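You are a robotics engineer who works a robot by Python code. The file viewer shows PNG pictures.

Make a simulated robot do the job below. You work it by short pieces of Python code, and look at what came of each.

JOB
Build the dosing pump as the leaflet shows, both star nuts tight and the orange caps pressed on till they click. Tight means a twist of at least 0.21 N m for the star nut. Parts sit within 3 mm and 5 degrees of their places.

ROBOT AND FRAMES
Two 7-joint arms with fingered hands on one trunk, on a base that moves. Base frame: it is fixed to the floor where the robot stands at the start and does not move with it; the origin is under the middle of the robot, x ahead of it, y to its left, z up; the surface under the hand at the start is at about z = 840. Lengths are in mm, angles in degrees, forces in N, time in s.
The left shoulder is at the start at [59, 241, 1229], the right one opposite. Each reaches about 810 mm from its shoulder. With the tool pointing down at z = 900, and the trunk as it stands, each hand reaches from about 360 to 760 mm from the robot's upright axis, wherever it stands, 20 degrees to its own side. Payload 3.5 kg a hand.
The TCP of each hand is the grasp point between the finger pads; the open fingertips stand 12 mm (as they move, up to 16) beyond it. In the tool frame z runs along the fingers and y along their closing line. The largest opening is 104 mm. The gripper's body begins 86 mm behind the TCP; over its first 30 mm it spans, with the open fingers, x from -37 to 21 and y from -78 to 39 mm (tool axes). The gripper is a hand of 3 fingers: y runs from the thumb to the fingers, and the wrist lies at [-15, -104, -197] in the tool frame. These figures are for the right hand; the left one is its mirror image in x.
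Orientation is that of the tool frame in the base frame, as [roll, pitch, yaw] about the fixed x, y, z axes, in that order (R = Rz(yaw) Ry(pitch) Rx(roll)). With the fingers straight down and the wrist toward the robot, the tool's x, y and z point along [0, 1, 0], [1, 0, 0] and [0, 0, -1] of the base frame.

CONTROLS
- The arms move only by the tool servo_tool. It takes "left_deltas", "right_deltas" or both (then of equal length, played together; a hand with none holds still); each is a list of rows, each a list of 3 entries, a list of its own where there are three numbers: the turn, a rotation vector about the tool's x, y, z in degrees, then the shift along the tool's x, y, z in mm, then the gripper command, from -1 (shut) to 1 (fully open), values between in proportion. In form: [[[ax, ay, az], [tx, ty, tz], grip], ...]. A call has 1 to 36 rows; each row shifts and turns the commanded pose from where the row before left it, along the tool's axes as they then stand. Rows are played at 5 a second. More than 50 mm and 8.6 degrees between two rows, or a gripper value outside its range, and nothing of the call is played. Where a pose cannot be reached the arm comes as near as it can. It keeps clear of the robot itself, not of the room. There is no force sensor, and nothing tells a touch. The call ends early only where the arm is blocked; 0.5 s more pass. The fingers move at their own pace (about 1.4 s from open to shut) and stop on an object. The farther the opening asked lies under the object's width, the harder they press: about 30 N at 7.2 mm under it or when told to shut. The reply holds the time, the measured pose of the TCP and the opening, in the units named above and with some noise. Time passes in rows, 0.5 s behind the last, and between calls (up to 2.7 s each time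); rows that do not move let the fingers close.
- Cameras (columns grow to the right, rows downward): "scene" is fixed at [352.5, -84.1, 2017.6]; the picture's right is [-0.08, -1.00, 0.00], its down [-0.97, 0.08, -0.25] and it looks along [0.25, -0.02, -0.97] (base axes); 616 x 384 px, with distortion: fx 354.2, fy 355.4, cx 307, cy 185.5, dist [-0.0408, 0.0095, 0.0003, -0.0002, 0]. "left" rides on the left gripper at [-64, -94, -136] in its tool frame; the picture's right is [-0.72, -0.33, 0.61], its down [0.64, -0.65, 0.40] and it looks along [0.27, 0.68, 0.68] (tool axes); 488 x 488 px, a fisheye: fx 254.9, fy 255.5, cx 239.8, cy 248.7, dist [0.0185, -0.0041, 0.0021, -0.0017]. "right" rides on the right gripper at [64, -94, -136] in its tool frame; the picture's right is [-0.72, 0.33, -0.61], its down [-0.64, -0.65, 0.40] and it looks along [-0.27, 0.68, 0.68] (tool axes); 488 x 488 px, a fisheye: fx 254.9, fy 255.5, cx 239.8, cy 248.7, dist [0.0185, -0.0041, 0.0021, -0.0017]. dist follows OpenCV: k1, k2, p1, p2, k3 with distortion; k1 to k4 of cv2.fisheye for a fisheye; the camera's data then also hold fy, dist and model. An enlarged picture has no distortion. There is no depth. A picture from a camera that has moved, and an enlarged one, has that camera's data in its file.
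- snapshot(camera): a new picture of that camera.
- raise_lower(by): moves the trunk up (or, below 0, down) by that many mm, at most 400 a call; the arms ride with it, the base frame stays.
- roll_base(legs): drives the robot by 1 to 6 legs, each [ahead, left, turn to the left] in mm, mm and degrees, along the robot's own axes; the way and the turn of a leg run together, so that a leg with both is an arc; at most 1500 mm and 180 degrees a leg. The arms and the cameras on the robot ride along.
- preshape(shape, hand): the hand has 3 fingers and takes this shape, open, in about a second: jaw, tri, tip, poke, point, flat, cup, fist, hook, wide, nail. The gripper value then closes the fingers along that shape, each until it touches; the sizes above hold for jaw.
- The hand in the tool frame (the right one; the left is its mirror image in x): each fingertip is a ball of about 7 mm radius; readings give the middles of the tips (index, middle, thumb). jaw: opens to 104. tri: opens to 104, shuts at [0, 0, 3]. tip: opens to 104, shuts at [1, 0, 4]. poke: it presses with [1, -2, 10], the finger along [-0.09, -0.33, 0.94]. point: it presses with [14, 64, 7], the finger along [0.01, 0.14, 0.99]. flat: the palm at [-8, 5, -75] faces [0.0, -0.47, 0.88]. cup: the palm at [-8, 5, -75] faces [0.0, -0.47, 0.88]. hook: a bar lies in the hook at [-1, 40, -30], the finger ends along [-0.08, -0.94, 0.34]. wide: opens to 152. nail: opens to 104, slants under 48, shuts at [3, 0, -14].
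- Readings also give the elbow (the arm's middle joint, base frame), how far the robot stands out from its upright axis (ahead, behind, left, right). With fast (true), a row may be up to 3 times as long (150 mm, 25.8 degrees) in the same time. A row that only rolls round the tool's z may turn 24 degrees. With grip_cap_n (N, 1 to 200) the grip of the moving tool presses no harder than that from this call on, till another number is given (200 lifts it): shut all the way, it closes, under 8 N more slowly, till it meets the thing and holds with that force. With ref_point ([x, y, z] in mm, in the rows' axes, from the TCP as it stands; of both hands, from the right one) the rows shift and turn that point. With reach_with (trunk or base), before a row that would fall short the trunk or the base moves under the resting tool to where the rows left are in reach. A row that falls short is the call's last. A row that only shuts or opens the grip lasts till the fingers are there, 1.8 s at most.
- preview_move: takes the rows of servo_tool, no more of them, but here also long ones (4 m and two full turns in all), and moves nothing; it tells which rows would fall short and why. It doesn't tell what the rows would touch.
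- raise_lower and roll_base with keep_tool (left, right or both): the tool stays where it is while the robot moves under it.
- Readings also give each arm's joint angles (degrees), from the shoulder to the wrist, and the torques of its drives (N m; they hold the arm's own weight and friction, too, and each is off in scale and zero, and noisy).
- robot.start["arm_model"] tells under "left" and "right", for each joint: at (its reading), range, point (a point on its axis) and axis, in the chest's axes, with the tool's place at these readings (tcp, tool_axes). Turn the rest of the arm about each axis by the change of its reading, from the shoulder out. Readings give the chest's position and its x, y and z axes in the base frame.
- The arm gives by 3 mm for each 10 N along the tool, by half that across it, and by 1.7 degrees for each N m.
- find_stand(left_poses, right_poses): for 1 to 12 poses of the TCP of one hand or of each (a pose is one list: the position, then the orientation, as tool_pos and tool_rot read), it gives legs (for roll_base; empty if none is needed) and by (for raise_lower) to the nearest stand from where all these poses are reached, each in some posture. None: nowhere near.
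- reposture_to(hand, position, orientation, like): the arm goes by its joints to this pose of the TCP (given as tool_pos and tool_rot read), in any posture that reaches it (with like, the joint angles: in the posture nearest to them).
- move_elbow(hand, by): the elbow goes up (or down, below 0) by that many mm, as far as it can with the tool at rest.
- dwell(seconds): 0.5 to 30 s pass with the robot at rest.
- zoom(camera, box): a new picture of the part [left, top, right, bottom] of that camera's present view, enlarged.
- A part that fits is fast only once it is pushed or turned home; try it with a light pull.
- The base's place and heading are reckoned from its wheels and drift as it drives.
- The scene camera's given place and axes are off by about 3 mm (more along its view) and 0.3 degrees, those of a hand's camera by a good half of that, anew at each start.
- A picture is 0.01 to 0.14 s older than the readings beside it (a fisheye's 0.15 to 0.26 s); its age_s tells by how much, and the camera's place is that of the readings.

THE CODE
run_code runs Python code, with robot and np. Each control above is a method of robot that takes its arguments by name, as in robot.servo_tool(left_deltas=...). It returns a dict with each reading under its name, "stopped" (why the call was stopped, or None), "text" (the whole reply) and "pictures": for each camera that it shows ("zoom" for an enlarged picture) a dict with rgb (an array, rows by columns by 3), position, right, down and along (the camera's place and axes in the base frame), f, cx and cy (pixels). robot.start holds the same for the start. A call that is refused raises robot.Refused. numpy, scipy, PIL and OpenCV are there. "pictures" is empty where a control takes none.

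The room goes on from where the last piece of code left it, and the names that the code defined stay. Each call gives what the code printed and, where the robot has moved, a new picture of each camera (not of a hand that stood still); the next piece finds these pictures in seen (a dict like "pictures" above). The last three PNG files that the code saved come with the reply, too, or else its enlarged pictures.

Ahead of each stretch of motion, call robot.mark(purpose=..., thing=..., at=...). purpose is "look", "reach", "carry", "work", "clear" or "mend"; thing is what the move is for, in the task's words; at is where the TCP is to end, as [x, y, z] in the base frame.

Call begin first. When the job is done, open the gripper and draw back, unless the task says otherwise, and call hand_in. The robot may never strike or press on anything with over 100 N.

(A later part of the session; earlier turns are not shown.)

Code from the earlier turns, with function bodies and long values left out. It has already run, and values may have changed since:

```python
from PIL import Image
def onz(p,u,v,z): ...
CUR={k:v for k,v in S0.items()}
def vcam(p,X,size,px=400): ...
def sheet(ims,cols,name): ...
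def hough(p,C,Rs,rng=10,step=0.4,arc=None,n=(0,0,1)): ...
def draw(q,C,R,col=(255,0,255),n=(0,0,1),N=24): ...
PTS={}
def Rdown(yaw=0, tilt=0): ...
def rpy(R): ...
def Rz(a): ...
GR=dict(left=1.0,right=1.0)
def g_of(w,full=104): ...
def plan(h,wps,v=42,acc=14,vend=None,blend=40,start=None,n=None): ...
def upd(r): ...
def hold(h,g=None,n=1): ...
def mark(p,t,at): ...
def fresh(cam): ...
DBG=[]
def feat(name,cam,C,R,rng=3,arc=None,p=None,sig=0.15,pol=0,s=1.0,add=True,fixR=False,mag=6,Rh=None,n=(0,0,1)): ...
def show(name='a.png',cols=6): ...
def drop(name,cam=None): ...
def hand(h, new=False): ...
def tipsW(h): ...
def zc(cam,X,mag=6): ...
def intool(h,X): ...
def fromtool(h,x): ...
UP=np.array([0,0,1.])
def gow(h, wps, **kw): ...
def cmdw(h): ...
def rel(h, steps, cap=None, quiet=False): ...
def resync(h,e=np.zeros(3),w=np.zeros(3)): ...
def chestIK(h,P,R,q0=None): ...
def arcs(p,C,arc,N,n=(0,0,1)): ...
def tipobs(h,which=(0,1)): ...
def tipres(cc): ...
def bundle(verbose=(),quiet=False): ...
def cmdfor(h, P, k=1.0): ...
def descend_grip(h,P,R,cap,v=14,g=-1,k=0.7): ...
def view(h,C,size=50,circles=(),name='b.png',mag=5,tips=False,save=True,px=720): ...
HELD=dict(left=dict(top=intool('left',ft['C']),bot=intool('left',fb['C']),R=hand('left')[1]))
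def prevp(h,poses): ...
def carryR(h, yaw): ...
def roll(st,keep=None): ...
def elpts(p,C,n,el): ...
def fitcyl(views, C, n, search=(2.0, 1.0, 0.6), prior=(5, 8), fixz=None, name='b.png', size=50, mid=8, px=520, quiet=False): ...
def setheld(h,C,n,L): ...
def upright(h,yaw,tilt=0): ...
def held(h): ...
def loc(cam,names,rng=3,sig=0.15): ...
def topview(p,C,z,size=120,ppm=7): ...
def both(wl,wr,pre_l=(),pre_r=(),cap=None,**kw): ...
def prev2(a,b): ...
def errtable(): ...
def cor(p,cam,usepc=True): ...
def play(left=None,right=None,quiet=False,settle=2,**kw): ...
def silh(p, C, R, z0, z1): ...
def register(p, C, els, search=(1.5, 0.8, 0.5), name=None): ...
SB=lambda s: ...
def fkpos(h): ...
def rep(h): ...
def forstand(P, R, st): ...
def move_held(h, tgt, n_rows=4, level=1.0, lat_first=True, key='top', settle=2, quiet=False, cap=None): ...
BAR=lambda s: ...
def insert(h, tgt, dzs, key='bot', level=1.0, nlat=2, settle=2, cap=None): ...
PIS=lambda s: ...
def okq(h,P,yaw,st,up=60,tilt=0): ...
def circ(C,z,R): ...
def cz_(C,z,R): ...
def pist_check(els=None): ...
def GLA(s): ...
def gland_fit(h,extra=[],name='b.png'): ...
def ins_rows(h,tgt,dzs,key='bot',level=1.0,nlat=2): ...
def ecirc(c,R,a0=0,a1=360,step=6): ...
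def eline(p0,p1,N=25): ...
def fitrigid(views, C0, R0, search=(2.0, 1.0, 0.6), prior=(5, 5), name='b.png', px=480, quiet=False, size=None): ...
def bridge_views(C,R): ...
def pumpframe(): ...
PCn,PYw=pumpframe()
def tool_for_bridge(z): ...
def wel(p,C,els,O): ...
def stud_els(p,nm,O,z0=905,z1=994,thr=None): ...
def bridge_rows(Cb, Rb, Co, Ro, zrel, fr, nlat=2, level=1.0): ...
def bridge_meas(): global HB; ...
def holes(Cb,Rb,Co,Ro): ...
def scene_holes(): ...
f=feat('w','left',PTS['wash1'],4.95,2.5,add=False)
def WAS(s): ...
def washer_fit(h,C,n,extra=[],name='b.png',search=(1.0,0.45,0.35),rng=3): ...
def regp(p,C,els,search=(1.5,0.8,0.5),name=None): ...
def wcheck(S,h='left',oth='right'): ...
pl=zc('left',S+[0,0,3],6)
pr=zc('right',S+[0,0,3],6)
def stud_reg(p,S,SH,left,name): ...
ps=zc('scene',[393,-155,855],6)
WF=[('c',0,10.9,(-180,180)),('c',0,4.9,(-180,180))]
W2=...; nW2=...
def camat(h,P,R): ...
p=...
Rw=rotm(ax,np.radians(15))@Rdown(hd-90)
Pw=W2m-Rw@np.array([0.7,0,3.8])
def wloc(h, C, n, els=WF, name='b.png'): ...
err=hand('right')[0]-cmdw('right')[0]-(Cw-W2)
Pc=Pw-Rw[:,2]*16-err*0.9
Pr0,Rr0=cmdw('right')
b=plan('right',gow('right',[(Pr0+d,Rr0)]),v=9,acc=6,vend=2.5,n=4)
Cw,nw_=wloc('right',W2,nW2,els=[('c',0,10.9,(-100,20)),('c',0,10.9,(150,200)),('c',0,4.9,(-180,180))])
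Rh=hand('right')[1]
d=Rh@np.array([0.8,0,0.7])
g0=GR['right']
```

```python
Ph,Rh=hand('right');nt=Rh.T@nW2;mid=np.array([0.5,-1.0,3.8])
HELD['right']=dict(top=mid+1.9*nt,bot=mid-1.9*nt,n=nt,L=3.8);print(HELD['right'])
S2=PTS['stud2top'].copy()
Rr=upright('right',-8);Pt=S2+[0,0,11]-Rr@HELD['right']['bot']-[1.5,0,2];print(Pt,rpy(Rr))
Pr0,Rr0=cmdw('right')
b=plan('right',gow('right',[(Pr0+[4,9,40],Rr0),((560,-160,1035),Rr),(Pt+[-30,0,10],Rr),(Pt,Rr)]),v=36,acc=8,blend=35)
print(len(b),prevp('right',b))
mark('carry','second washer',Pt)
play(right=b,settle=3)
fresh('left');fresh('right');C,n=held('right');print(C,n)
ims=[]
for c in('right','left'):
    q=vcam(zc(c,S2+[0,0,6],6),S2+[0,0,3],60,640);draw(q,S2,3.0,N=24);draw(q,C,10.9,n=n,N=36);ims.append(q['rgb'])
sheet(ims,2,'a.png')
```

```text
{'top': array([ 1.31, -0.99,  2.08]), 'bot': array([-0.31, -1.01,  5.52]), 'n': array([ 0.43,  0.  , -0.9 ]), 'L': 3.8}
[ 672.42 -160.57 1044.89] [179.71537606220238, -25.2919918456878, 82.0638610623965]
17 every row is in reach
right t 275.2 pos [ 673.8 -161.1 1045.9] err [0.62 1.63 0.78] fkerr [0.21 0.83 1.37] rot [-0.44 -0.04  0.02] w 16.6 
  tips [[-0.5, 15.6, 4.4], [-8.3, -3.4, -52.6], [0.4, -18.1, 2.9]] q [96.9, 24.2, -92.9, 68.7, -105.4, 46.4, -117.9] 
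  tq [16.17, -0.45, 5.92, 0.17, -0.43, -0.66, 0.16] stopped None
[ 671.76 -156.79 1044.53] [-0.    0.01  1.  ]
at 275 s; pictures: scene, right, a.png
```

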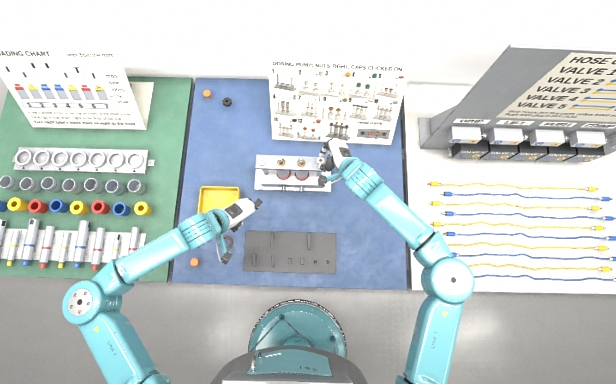

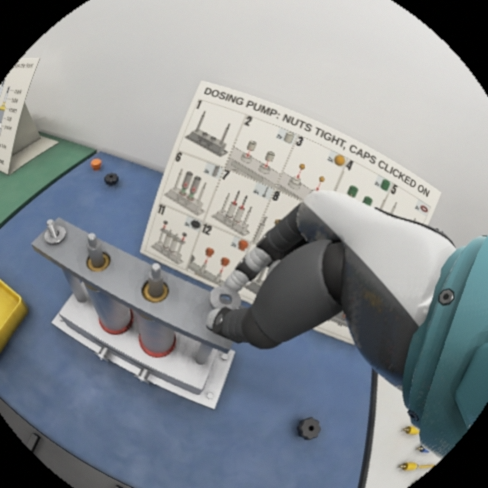

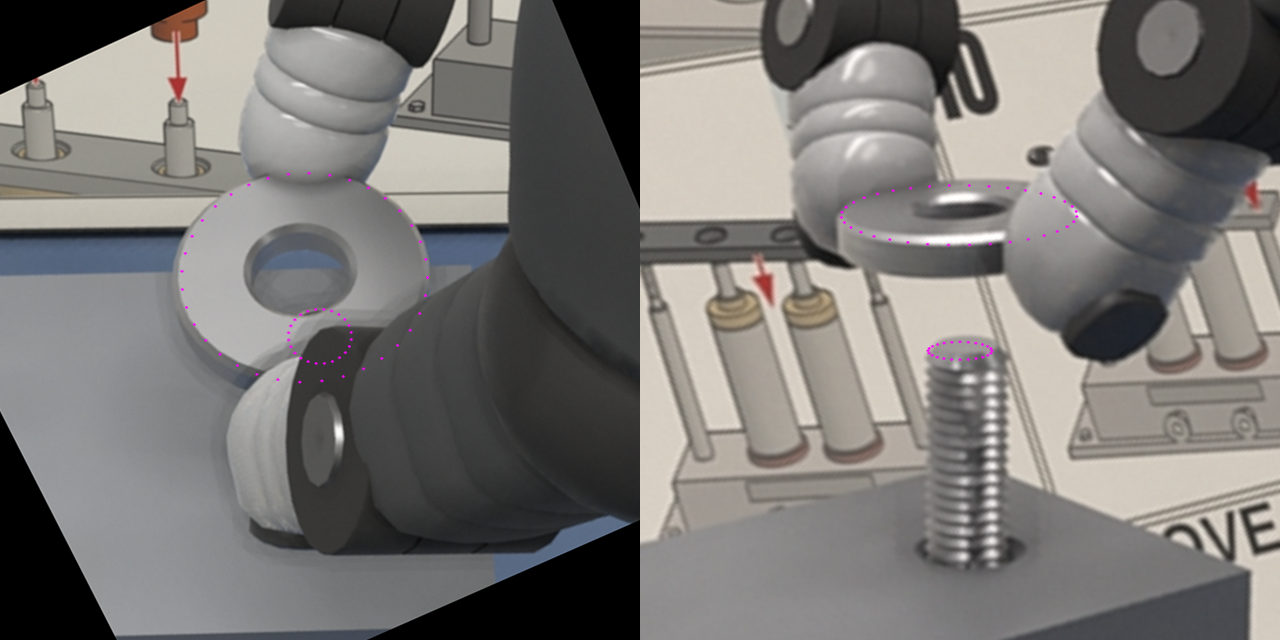

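```python
def w2check(search=(0.9,0.5,0.35)):
    DBG.clear();loc('right',['tip1','tip2','stud1top','nutB'],rng=2.5);bundle(['tip1','tip2'],True);show()
    C,n=held('right');pr=zc('right',C,6);pl=zc('left',S2+[0,0,0],6)
    els=wel(pl,S2,[('s',4,18,3.9,1),('s',4,18,3.9,-1)],S2)+wel(pl,S2+[-0.3,0,0],[('c',20.3,5.25,(-85,85))],S2)
    Co,_=fitrigid([(pl,els,0.01)],S2,np.eye(3),search=(1.5,0.8,0.5),prior=(2,0.001),name='c.png',quiet=True)
    v=S2-pl['position'];v/=np.linalg.norm(v);d=Co-S2;d-=v*(d@v);pl2=dict(pl);pl2['position']=pl['position']-d;print('  reg',d)
    eR=[('c',0,4.9,(-260,-20)),('c',0.55,4.35,(120,240)),('c',0,10.9,(-150,-40)),('c',0,10.9,(80,150)),('c',0.55,11.5,(-110,-50))]
    eL=[('c',0,10.9,(-100,10)),('c',0,4.9,(-240,20)),('c',3.3,11.5,(-70,10)),('c',0,10.9,(150,215))]
    C1=hough(pr,C,[4.9,10.9],2.5,0.25,None,n)
    C,n=fitcyl([(pr,eR,0.01),(pl2,eL,0.01)],C1,n,search=search,size=40,mid=0,px=600,prior=(2,6))
    print('bot-S',C-3.8*n-S2,'in tool',intool('right',C),hand('right')[1].T@n);return C,n
C,n=w2check()
```

```text
tip1      right [ 685.86  -40.54 1042.68] R 2.70 rms 0.04 n 69/69
tip2      right [ 680.73 -101.02 1042.  ] R 2.76 rms 0.09 n 67/70
stud1top  right [ 691.63   15.94 1030.92] R 2.99 rms 0.06 n 70/70
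nutB      right [ 620.66 -329.2   861.63] R 4.10 rms 0.08 n 72/72
epoch [-1.25  1.79 -0.29 -0.04  0.01  0.22]
tip1 [ 685.63  -40.41 1043.09] [0.94 0.76 1.15] [0.03 0.03]
tip2 [ 680.22 -100.98 1042.83] [0.81 0.63 0.99] [0.03 0.03]
last pose corr [-0.07 -0.13 -0.35 -0.02  0.01  0.04]
  reg [-0.35 -0.56  0.49]
C [ 672.19 -156.36 1044.59] tilt(x,y) deg [-0.02  1.72] sd [0.05 0.04 0.04 0.45 0.35] shifts [-0. -0.  0. -0.] inl 211/222
bot-S [-1.04  1.9  10.04] in tool [ 1.57 -0.38  2.44] [ 0.45  0.   -0.89]
at 275 s; pictures: a.png, c.png, b.png
```

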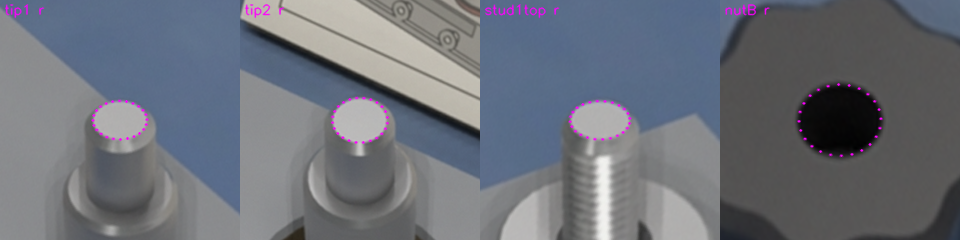

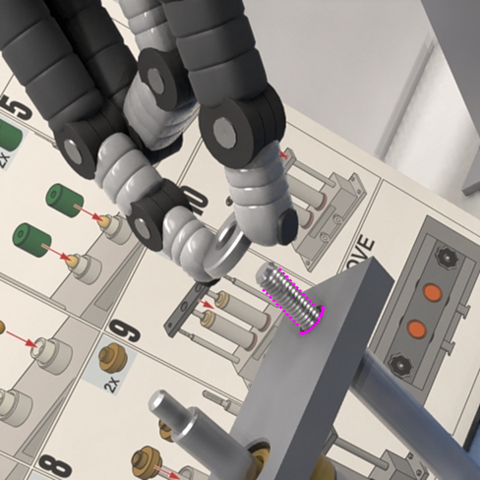

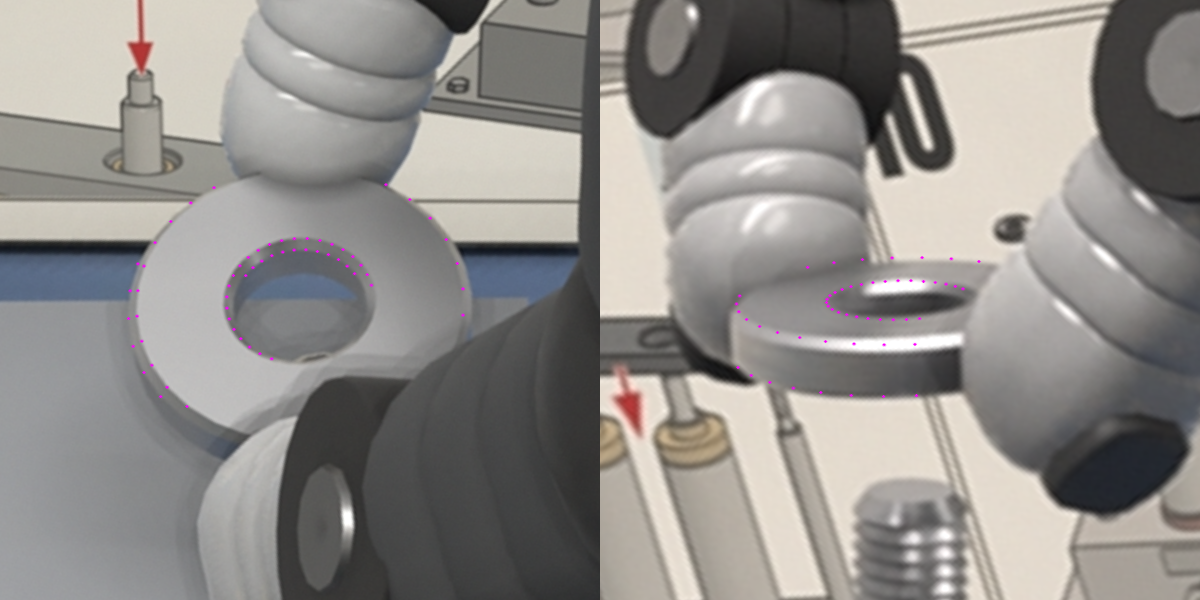

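```python
setheld('right',C,n,3.8)
insert('right',S2+[0,0,2.2],[0.3,0.7,1.0],level=0.0,nlat=2,settle=2)
fresh('left');fresh('right');C,n=w2check()
```

```text
right t 276.3 pos [ 674.7 -164.1 1039.2] err [0.48 0.53 1.92] fkerr [ 1.01 -0.46  2.6 ] rot [-0.44 -0.04  0.02] w 16.6 
  tips [[-0.5, 15.6, 4.4], [-8.3, -3.4, -52.6], [0.4, -18.1, 2.9]] q [96.2, 24.2, -93.0, 68.0, -105.5, 45.7, -118.4] 
  tq [15.8, -0.41, 5.97, -0.16, -0.36, -0.68, 0.12] stopped None
tip1      right [ 686.03  -41.16 1043.09] R 2.71 rms 0.04 n 68/68
tip2      right [ 680.56 -101.98 1042.83] R 2.92 rms 0.18 n 66/70
stud1top  right [ 692.24   15.7  1031.  ] R 3.00 rms 0.07 n 67/67
nutB      right [ 619.76 -329.8   861.67] R 4.11 rms 0.08 n 72/72
epoch [-1.24  1.81 -0.3  -0.04  0.01  0.23]
tip1 [ 685.87  -40.41 1042.94] [0.89 0.76 1.08] [0.04 0.02 0.03]
tip2 [ 680.49 -101.12 1042.61] [0.78 0.6  0.94] [0.01 0.08 0.07]
last pose corr [-0.76 -0.07  0.07  0.03 -0.01 -0.05]
  reg [-0.38 -0.64  0.62]
C [ 673.78 -158.69 1036.8 ] tilt(x,y) deg [-1.55  1.62] sd [0.05 0.04 0.05 0.48 0.38] shifts [-0. -0.  0. -0.] inl 196/218
bot-S [ 0.65 -0.42  2.25] in tool [ 1.41 -0.25  2.79] [ 0.44 -0.02 -0.9 ]
at 276 s; pictures: scene, right, a.png, c.png, b.png
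```

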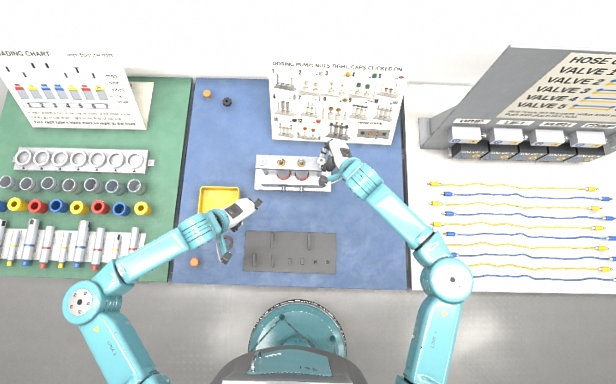

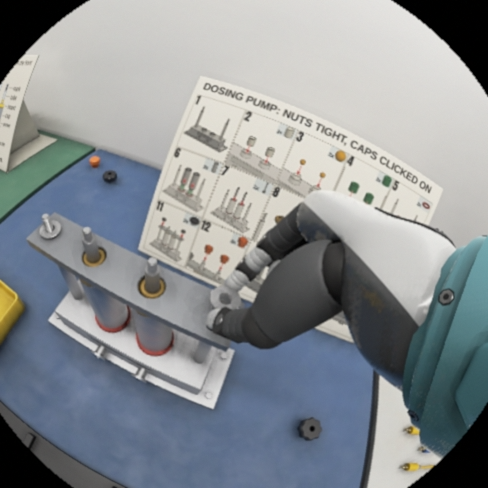

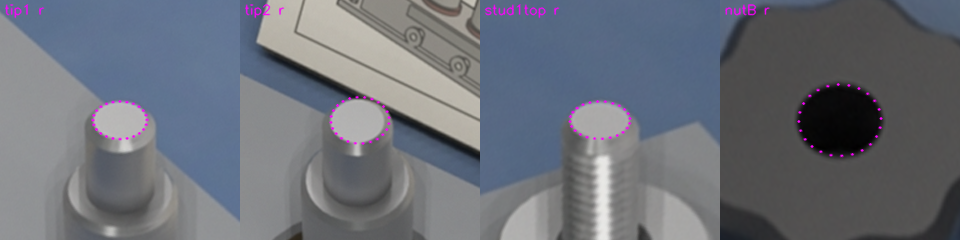

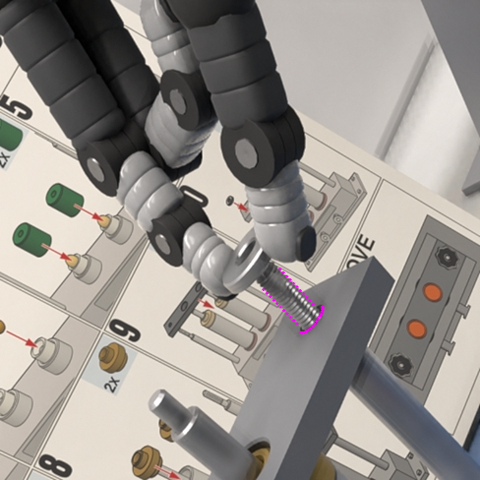

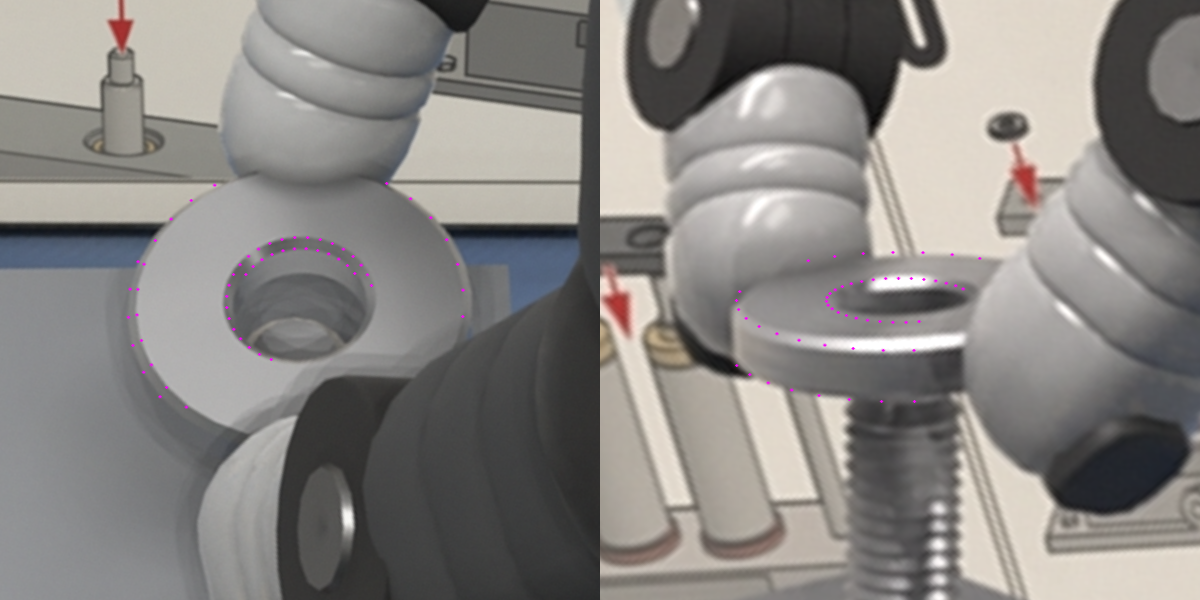

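```python
mark('carry','second washer',cmdw('right')[0]+[0,0,-14.5])
rel('right',[(-0.4,0.3,-1.2),(-0.4,0.3,-3.5),(-0.4,0.3,-6.5),(-0.4,0.3,-10.5),(-0.4,0.3,-13.5),(-0.4,0.3,-14.5)])
fresh('left');fresh('right')
sheet([vcam(zc(c,S2-[0,0,8],6),S2-[0,0,10],56,600)['rgb'] for c in('right','left')],2,'a.png')
```

```text
right t 278.4 pos [ 675.5 -165.4 1024.7] err [ 1.68 -1.08  1.92] fkerr [ 1.96 -0.69  1.24] rot [-0.44 -0.04  0.02] w 1.6 
  tips [[1.8, 7.2, 5.1], [-9.6, -2.8, -48.5], [-0.6, -12.0, 3.1]] q [94.7, 23.9, -93.5, 67.4, -106.5, 44.2, -118.2] 
  tq [15.82, -1.36, 5.96, 0.33, -0.35, -0.74, 0.2] stopped None
at 278 s; pictures: scene, right, a.png
```

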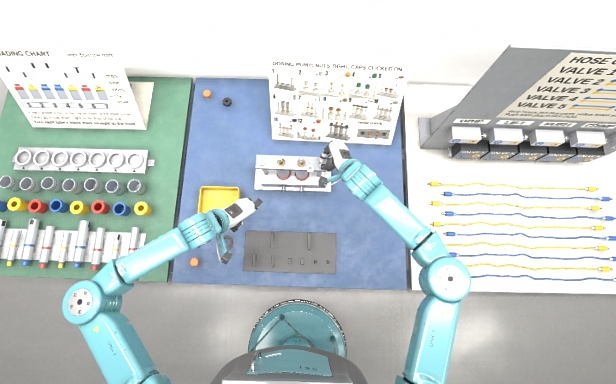

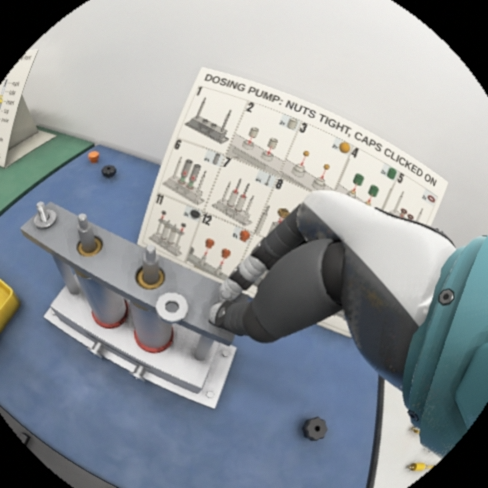

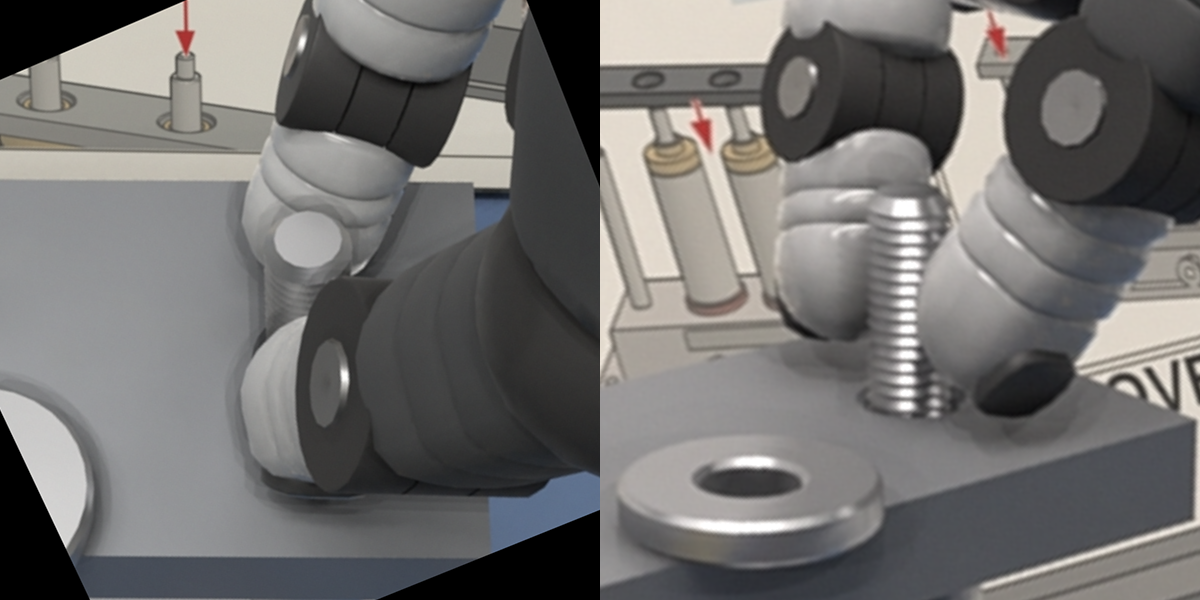

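```python
fresh('left');fresh('right');fresh('scene')
DBG.clear();loc('right',['tip1','tip2','stud1top','nutB','stud2top'],rng=2.5);bundle(['tip1','tip2','stud2top'],True);show()
p=cor(CUR['right'],'right');Wg=onz(p,(172,306),1014.3) if True else None;print(Wg)
pr=zc('right',Wg,6);pl=zc('left',Wg,6);ps=zc('scene',Wg,6)
f=feat('w','right',Wg,10.9,3,p=pr,add=False)
C,n=fitcyl([(pr,WF,0.01),(ps,WF,0.3),(pl,[('c',0,4.9,(-180,180)),('c',3.3,11.5,(-80,80)),('c',0,10.9,(100,260))],0.5)],f['C'],UP,search=(0.8,0.45,0.35),size=70,mid=0,px=600,prior=(2,6))
W3=C.copy();print('in pump frame',Rz(-PYw)@(W3-PCn))
```

```text
tip1      right [ 686.26  -40.78 1042.94] R 2.70 rms 0.05 n 71/71
tip2      right [ 680.77 -101.75 1042.61] R 2.82 rms 0.11 n 56/60
stud1top  right [ 692.28   16.12 1030.9 ] R 3.02 rms 0.09 n 70/70
nutB      right [ 619.67 -330.38  861.61] R 4.10 rms 0.08 n 72/72
stud2top  right [ 673.43 -159.11 1030.74] R 3.00 rms 0.02 n 72/72
epoch [-1.22  1.84 -0.32 -0.03  0.01  0.23]
stud2top [ 673.19 -158.36 1030.7 ] [0.69 0.57 0.78] [0.2  0.12 0.08 0.06 0.13 0.12]
tip1 [ 685.94  -40.45 1042.87] [0.87 0.76 1.02] [0.05 0.01 0.02 0.04]
tip2 [ 680.55 -101.17 1042.54] [0.77 0.59 0.9 ] [0.02 0.09 0.07 0.01]
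last pose corr [-0.77  0.05  0.55  0.03 -0.03 -0.01]
Traceback (most recent call last):
  File "code179", line 3, in <module>
    p=cor(CUR['right'],'right');Wg=onz(p,(172,306),1014.3) if True else None;print(Wg)
                                   ~~~^^^^^^^^^^^^^^^^^^^^
TypeError: onz() missing 1 required positional argument: 'z'
at 278 s; pictures: a.png
```

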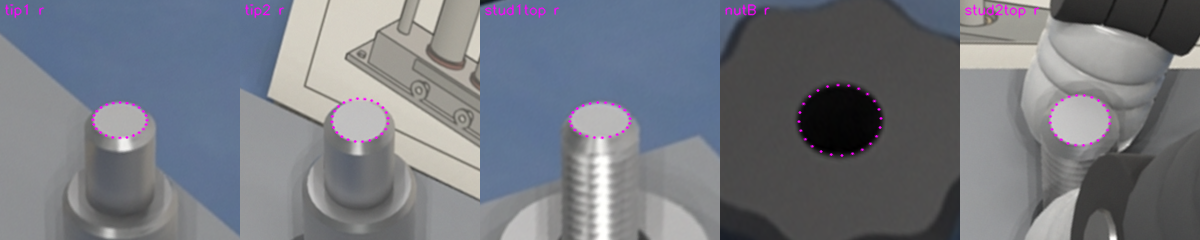

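```python
p=cor(CUR['right'],'right');Wg=onz(p,172,306,1014.3);print(Wg)
pr=zc('right',Wg,6);pl=zc('left',Wg,6);ps=zc('scene',Wg,6)
f=feat('w','right',Wg,10.9,3,p=pr,add=False)
C,n=fitcyl([(pr,WF,0.01),(pl,[('c',0,4.9,(-180,180)),('c',3.3,11.5,(-80,80)),('c',0,10.9,(100,260))],0.5)],f['C'],UP,search=(0.8,0.45,0.35),size=80,mid=0,px=700,prior=(2,6))
W3=C.copy();print('in pump frame',Rz(-PYw)@(W3-PCn),'stud in tool',intool('right',PTS['stud2top']),tipsW('right'))
Image.fromarray(topview(ps,W3,1014,size=120,ppm=6)).save('a.png')
```

```text
[ 660.15 -125.38 1014.3 ]
w         right [ 659.83 -125.56 1014.3 ] R 10.91 rms 0.02 n 70/72
C [ 659.6  -125.61 1014.78] tilt(x,y) deg [-0.61 -0.66] sd [0.18 0.06 0.36 0.3  0.39] shifts [-0.   -0.    0.2  -0.29] inl 249/267
in pump frame [-17.08 -56.85 -16.03] stud in tool [ 5.81 -1.95 -4.73] [[ 682.39 -159.16 1020.16]
 [ 667.6  -190.3  1063.9 ]
 [ 662.96 -159.46 1020.83]]
at 278 s; pictures: b.png, a.png
```

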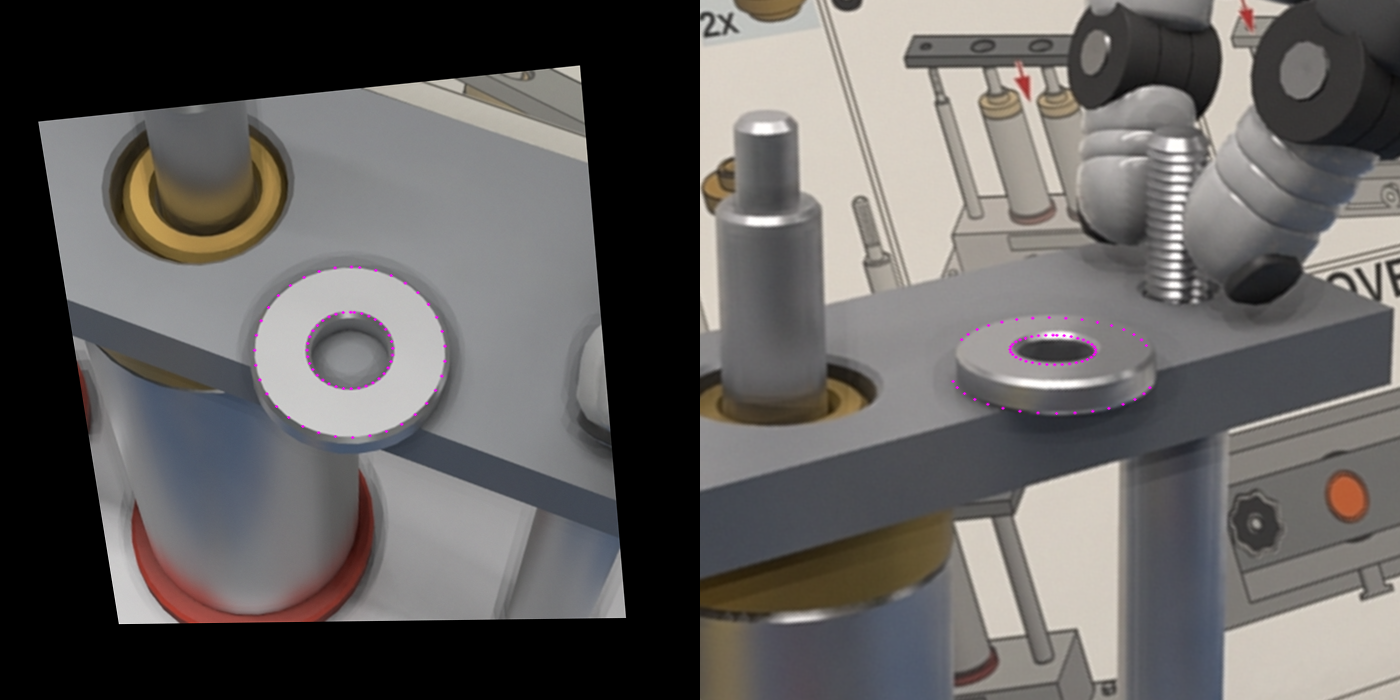

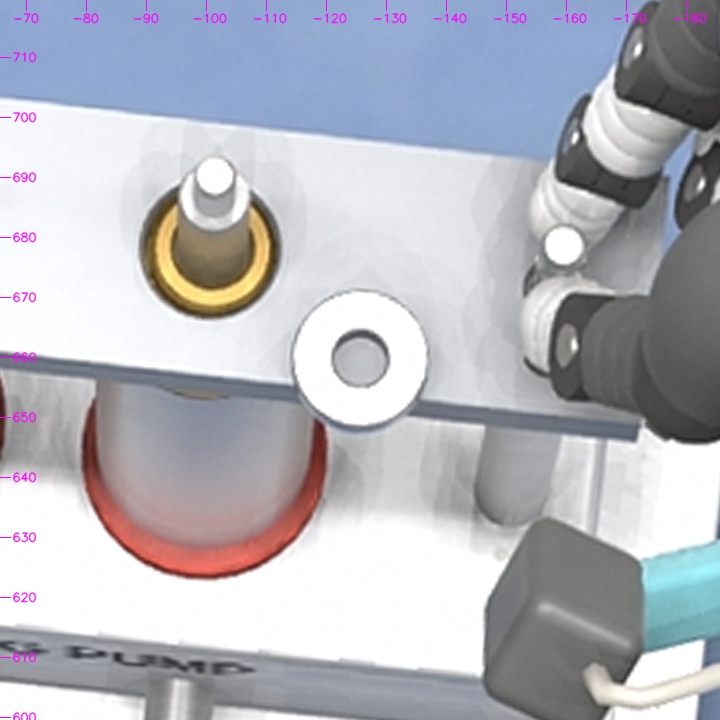

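```python
Pr0,Rr0=cmdw('right');Rr=Rdown(-6);Pt=np.array([W3[0]+1,W3[1]-2,1068.0])
pre=hold('right',g_of(24),1)
b=pre+plan('right',gow('right',[(Pr0+[0,-6,32],Rr0,g_of(34)),(Pt,Rr,g_of(70))]),start=pre[-1],v=26,acc=10,blend=15)
print(len(b),prevp('right',b),okq('right',(W3[0],W3[1],1002),-6,None,40),okq('right',(673,-158,1002),-6,None,40))
mark('mend','second washer',Pt)
play(right=b,settle=1)
upd(robot.preshape(shape='nail',hand='right'));GR['right']=1.0;rep('right')
DBG.clear();fresh('right');loc('right',['tip1','tip2','stud1top','stud2top'],rng=2.5);bundle(['stud2top'],True)
f=feat('w','right',W3,10.9,3,add=False);show()
```

```text
11 every row is in reach ok ok
right t 282.0 pos [ 662.6 -128.5 1070.2] err [1.13 1.29 1.91] fkerr [1.23 1.1  2.5 ] rot [-0.17 -0.38  0.14] w 72.7 
  tips [[0.1, 42.2, 4.0], [-9.6, -2.8, -48.5], [0.1, -43.1, 2.3]] q [105.9, 7.9, -99.6, 60.3, -109.0, 65.7, -121.1] 
  tq [16.17, 0.29, 4.94, -0.96, -0.66, -0.35, 0.18] stopped None
right t 282.9 pos [ 662.6 -128.7 1070.2] err [1.13 1.09 1.91] fkerr [1.47 0.09 2.56] rot [-0.07 -0.39  0.13] w 103.9 
  tips [[0.1, 57.9, 1.9], [-9.6, -2.8, -48.5], [-0.5, -58.6, 1.6]] q [105.9, 8.0, -99.6, 60.3, -109.0, 65.7, -121.1] 
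  tq [15.72, -0.05, 5.05, -1.19, -0.6, -0.36, 0.14] stopped None
tip1      right [ 686.27  -40.06 1042.87] R 2.79 rms 0.11 n 59/64
tip2      right [ 680.7  -101.07 1042.54] R 2.90 rms 0.15 n 59/70
stud1top  right [ 692.18   16.29 1030.82] R 2.99 rms 0.04 n 72/72
stud2top  right [ 673.2  -158.45 1030.7 ] R 2.99 rms 0.03 n 72/72
epoch [-1.22  1.85 -0.32 -0.03  0.01  0.23]
stud2top [ 673.2  -158.37 1030.67] [0.68 0.57 0.77] [0.12 0.09 0.06 0.14 0.13 0.1 ]
last pose corr [-0.09  0.11  0.05  0.   -0.   -0.01]
w         right [ 659.51 -125.59 1014.78] R 10.89 rms 0.02 n 66/70
at 283 s; pictures: scene, right, a.png
```

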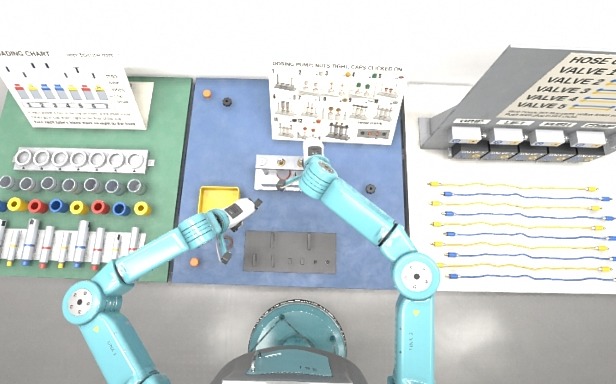

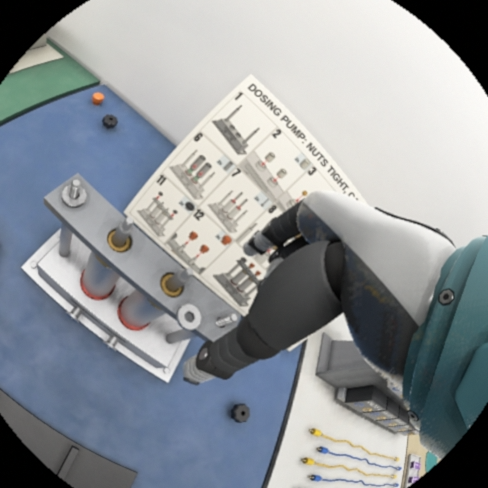

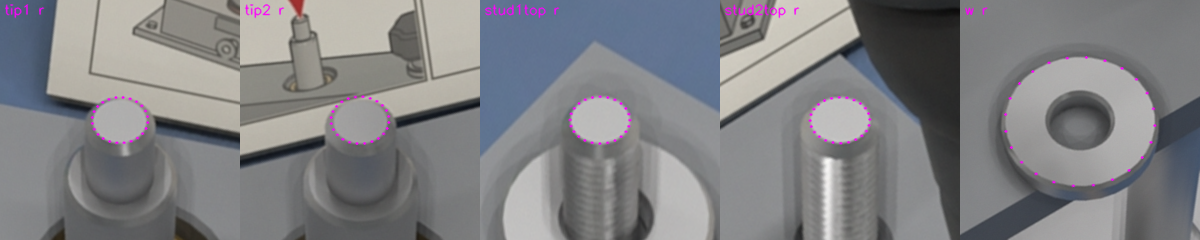

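```python
W3=np.array([659.5,-125.6,1014.5])
TW=np.array([2.2,-3.2,-11.0])
Pw=W3+[0,0,14]-Rr@TW;Pc=cmdfor('right',Pw,0.9)
b=plan('right',gow('right',[(Pc+[0,0,14],Rr,g_of(34)),(Pc,Rr,g_of(34))]),v=10,acc=6,vend=3,n=8)
play(right=b,settle=3)
DBG.clear();fresh('right');fresh('left');loc('right',['tip1','stud1top','stud2top'],rng=2.5);bundle(['stud2top'],True)
print(intool('right',W3),tipsW('right'))
sheet([view('right',W3+[0,0,8],80,[(W3,10.9)],tips=True,mag=4,save=False,px=640),view('left',W3+[0,0,18],100,[(W3,10.9)],mag=6,save=False,px=640)],2,'b.png');show()
```

```text
right t 285.6 pos [ 663.2 -131.6 1017.3] err [ 0.7  -0.6   1.32] fkerr [ 1.55 -0.75  2.44] rot [-0.07 -0.39  0.13] w 34.1 
  tips [[2.5, 23.8, -13.6], [-10.4, -4.6, -48.0], [0.6, -24.4, -15.8]] q [101.2, 8.1, -102.2, 60.7, -112.9, 61.4, -117.8] 
  tq [16.1, -0.56, 5.11, -1.06, -0.58, -0.33, 0.13] stopped None
tip1      right [ 685.53  -40.4  1042.37] R 2.71 rms 0.12 n 64/68
stud1top  right [ 691.14   15.69 1030.84] R 2.97 rms 0.04 n 70/70
stud2top  right [ 674.33 -157.85 1030.67] R 3.09 rms 0.19 n 50/68
epoch [-1.24  1.85 -0.3  -0.03  0.01  0.23]
stud2top [ 673.22 -158.38 1030.69] [0.68 0.57 0.76] [0.07 0.06 0.08 0.07 0.16 1.25]
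bad [('stud2top', 'right', 1.25)]
last pose corr [ 0.4  -0.26 -0.89 -0.01  0.    0.03]
[ 3.07 -2.82  3.53] [[ 685.8  -128.83 1031.83]
 [ 655.98 -138.71 1066.03]
 [ 637.64 -125.82 1033.67]]
at 286 s; pictures: scene, right, b.png, a.png
```

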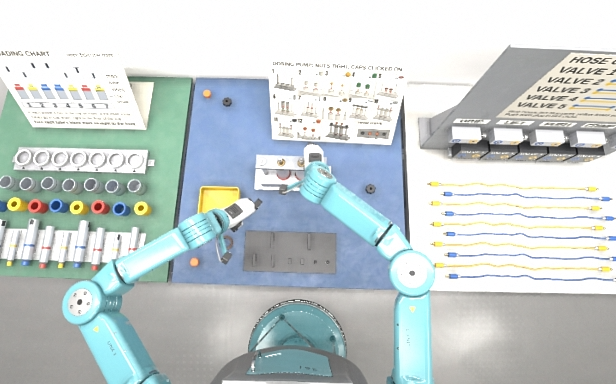

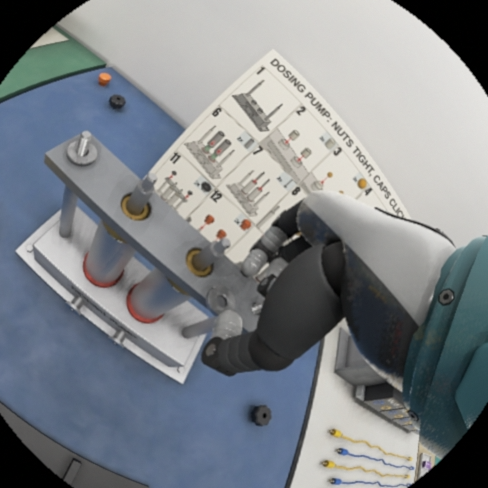

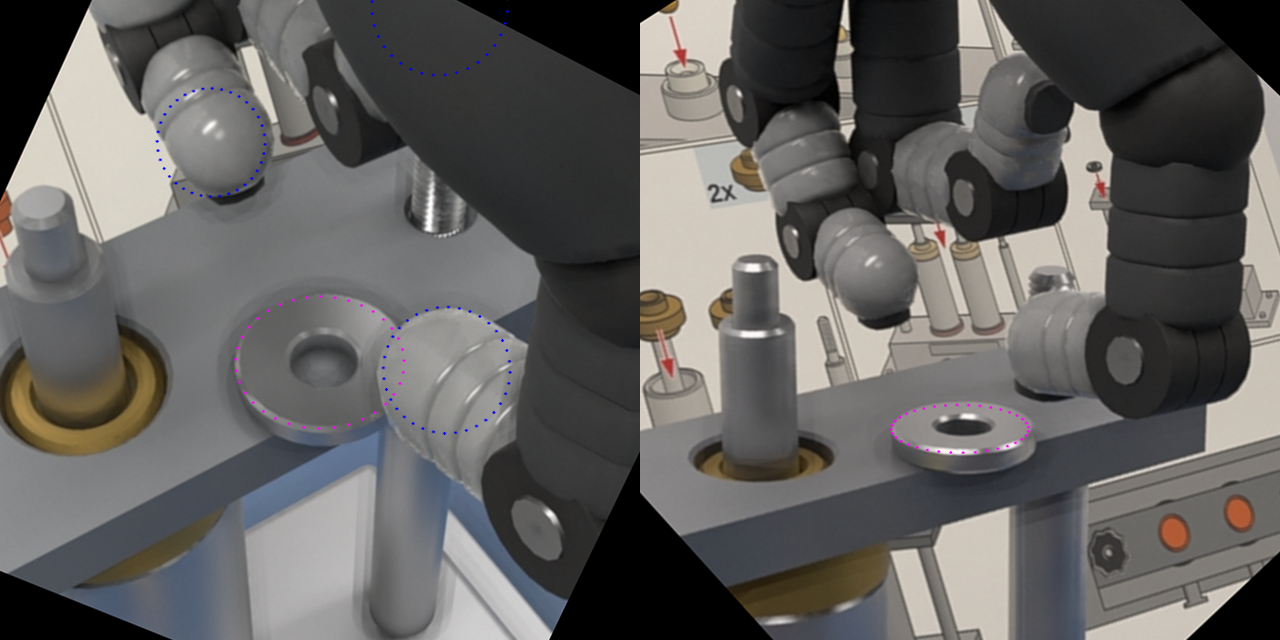

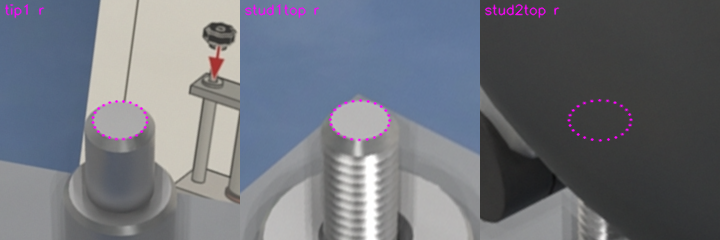

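```python
drop('stud2top','right');bundle([],True)
Pr0,Rr0=cmdw('right');d=hand('right')[1]@(intool('right',W3)-[2.2,-3.2,-11.0]);print(d)
b=plan('right',gow('right',[(Pr0+d*[1,1,0.45],Rr0),(Pr0+d,Rr0)]),v=8,acc=6,vend=2.0)
mark('mend','second washer',Pr0+d)
play(right=b,settle=3)
DBG.clear();fresh('right');fresh('left');loc('right',['tip1','stud1top'],rng=2.5);bundle([],True)
f=feat('w','right',W3,4.9,2,add=False)
print(intool('right',W3),intool('right',f['C']),tipsW('right'))
sheet([view('right',W3+[0,0,3],70,[(W3,10.9)],mag=4,save=False,px=640),view('left',W3+[0,0,5],70,mag=6,save=False,px=640)],2,'b.png')
```

```text
epoch [-1.21  1.87 -0.31 -0.03  0.01  0.23]
last pose corr [ 0.18 -0.56 -0.27  0.01 -0.    0.  ]
[ -0.06   0.63 -14.1 ]
right t 287.1 pos [ 661.7 -129.5 1003.3] err [-0.74  0.87  1.43] fkerr [1.35 0.2  2.42] rot [-0.07 -0.39  0.13] w 34.2 
  tips [[2.5, 23.8, -13.6], [-9.3, -3.7, -46.6], [0.6, -24.4, -15.8]] q [99.9, 7.8, -102.9, 60.5, -114.0, 60.2, -116.9] 
  tq [16.16, -0.75, 4.95, -0.94, -0.59, -0.35, 0.14] stopped None
tip1      right [ 684.59  -39.04 1042.37] R 2.69 rms 0.11 n 62/69
stud1top  right [ 690.35   17.06 1030.84] R 2.97 rms 0.03 n 70/70
epoch [-1.18  1.83 -0.29 -0.03  0.01  0.23]
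last pose corr [ 1.31 -0.33  0.44  0.    0.01  0.01]
w         right [ 659.66 -125.99 1014.5 ] R 4.93 rms 0.14 n 52/60
[  2.32  -2.69 -11.01] [  1.95  -2.49 -11.01] [[ 685.85 -128.13 1017.3 ]
 [ 657.03 -137.   1050.1 ]
 [ 637.69 -125.07 1019.13]]
at 287 s; pictures: scene, right, b.png
```

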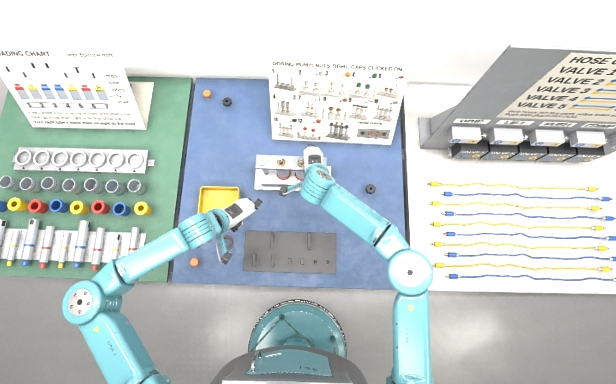

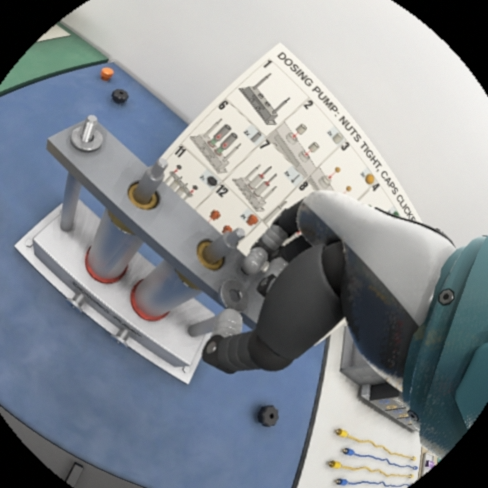

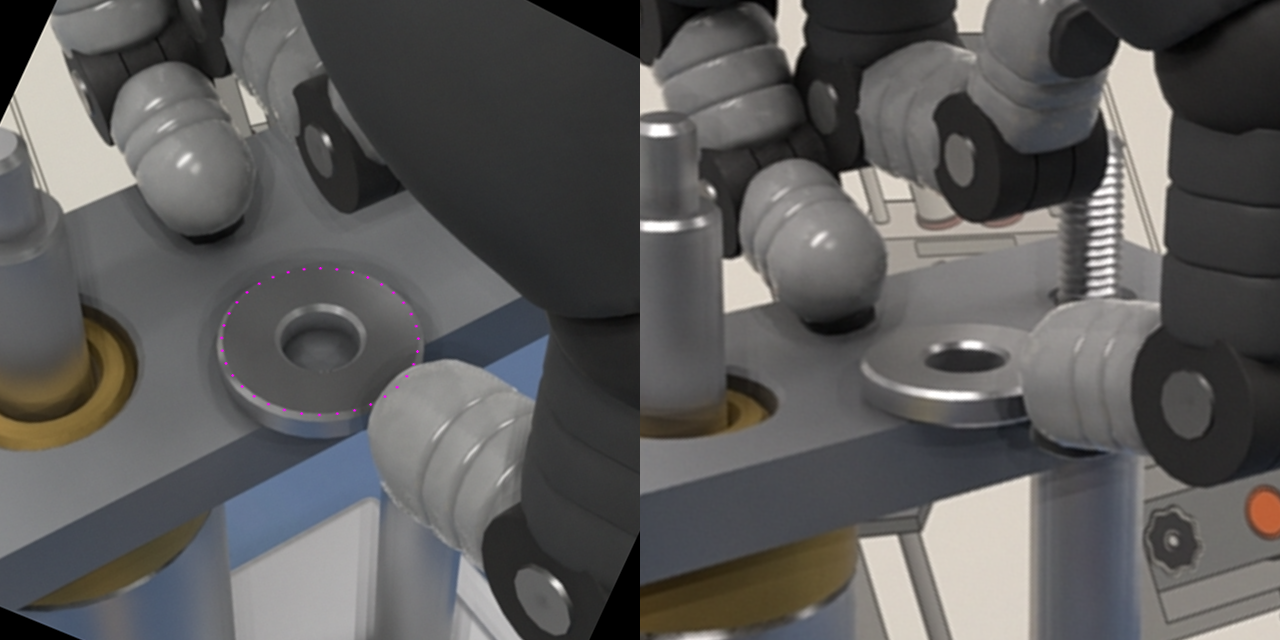

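```python
g0=GR['right']
rel('right',[((0,0,-0.7),g0),((0,0,-0.7),-1)],cap=5)
fresh('right');fresh('left')
print(tipsW('right'))
sheet([view('right',W3+[0,0,3],70,mag=4,save=False,px=640),view('left',W3+[0,0,5],70,mag=6,save=False,px=640)],2,'b.png')
```

```text
right t 289.2 pos [ 661.4 -129.4 1003.5] err [-1.04  0.97  2.33] fkerr [ 1.3  -0.85  3.32] rot [-0.08 -0.49  0.13] w 16.9 
  tips [[2.8, 15.3, -12.4], [-9.2, -3.4, -54.0], [3.2, -18.1, -14.6]] q [99.9, 7.9, -102.9, 60.5, -114.0, 60.2, -116.9] 
  tq [14.57, -0.52, 4.52, -0.7, -0.46, -0.34, 0.19] stopped None
[[ 676.27 -125.89 1015.61]
 [ 656.11 -135.87 1057.06]
 [ 643.07 -122.07 1017.54]]
at 289 s; pictures: scene, right, b.png
```

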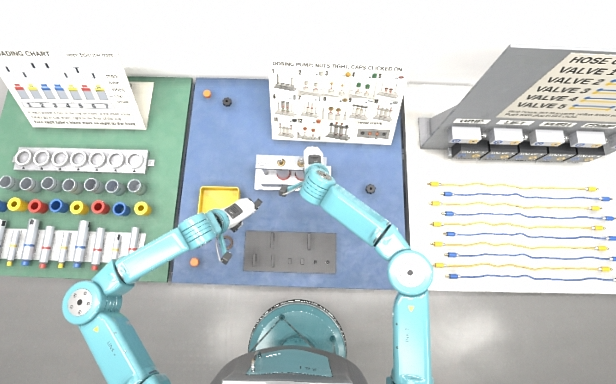

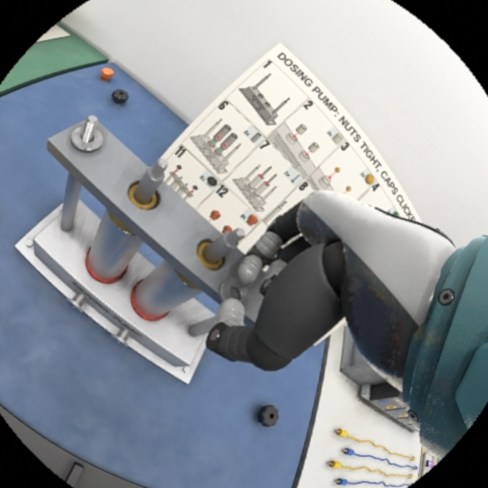

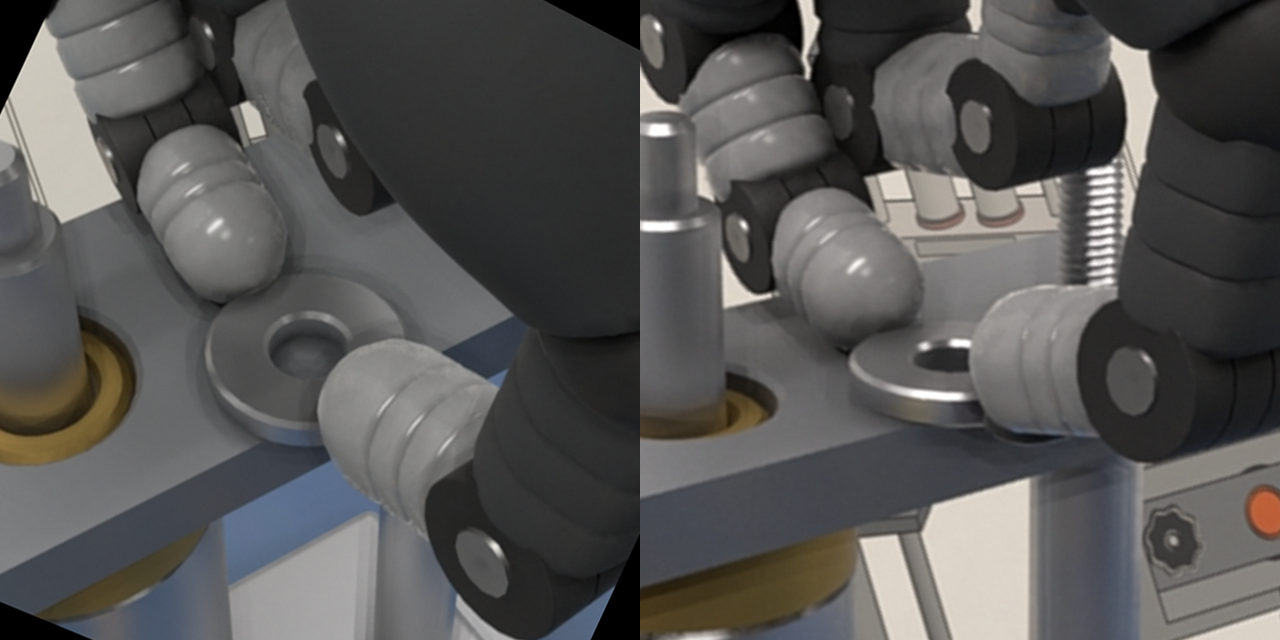

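```python
NVw=Rz(PYw)@np.array([1.,0,0]);LVw=Rz(PYw)@np.array([0,1.,0])
mark('mend','second washer',cmdw('right')[0]+NVw*17+[0,0,29])
rel('right',[(0,0,4),NVw*4+[0,0,10],NVw*11-LVw*2+[0,0,18],NVw*16-LVw*6+[0,0,26],NVw*17-LVw*10+[0,0,29]])
DBG.clear();fresh('right');fresh('left');loc('right',['tip1','stud1top'],rng=2.5);bundle([],True)
C=fromtool('right',[3.2,-2.5,-11.2]);ims=[]
for c in('right','left'):
    q=vcam(zc(c,C,6),C,50,640);draw(q,C,10.9,N=36);ims.append(q['rgb'])
sheet(ims,2,'a.png')
```

```text
right t 290.7 pos [ 679.6 -141.8 1034.1] err [1.38 0.41 3.93] fkerr [ 2.09 -0.57  3.62] rot [-0.07 -0.39  0.13] w 16.9 
  tips [[2.8, 15.3, -12.4], [-9.2, -2.0, -57.5], [3.2, -18.1, -14.6]] q [101.6, 6.8, -100.7, 54.2, -110.1, 60.9, -124.2] 
  tq [16.46, -0.49, 4.68, -0.84, -0.62, -0.4, 0.18] stopped None
tip1      right [ 687.39  -39.28 1042.21] R 2.76 rms 0.09 n 65/69
stud1top  right [ 692.94   17.69 1030.78] R 3.01 rms 0.04 n 70/70
epoch [-1.19  1.8  -0.31 -0.03  0.01  0.23]
last pose corr [-0.17  0.74  0.53 -0.01  0.   -0.  ]
at 291 s; pictures: scene, right, a.png
```

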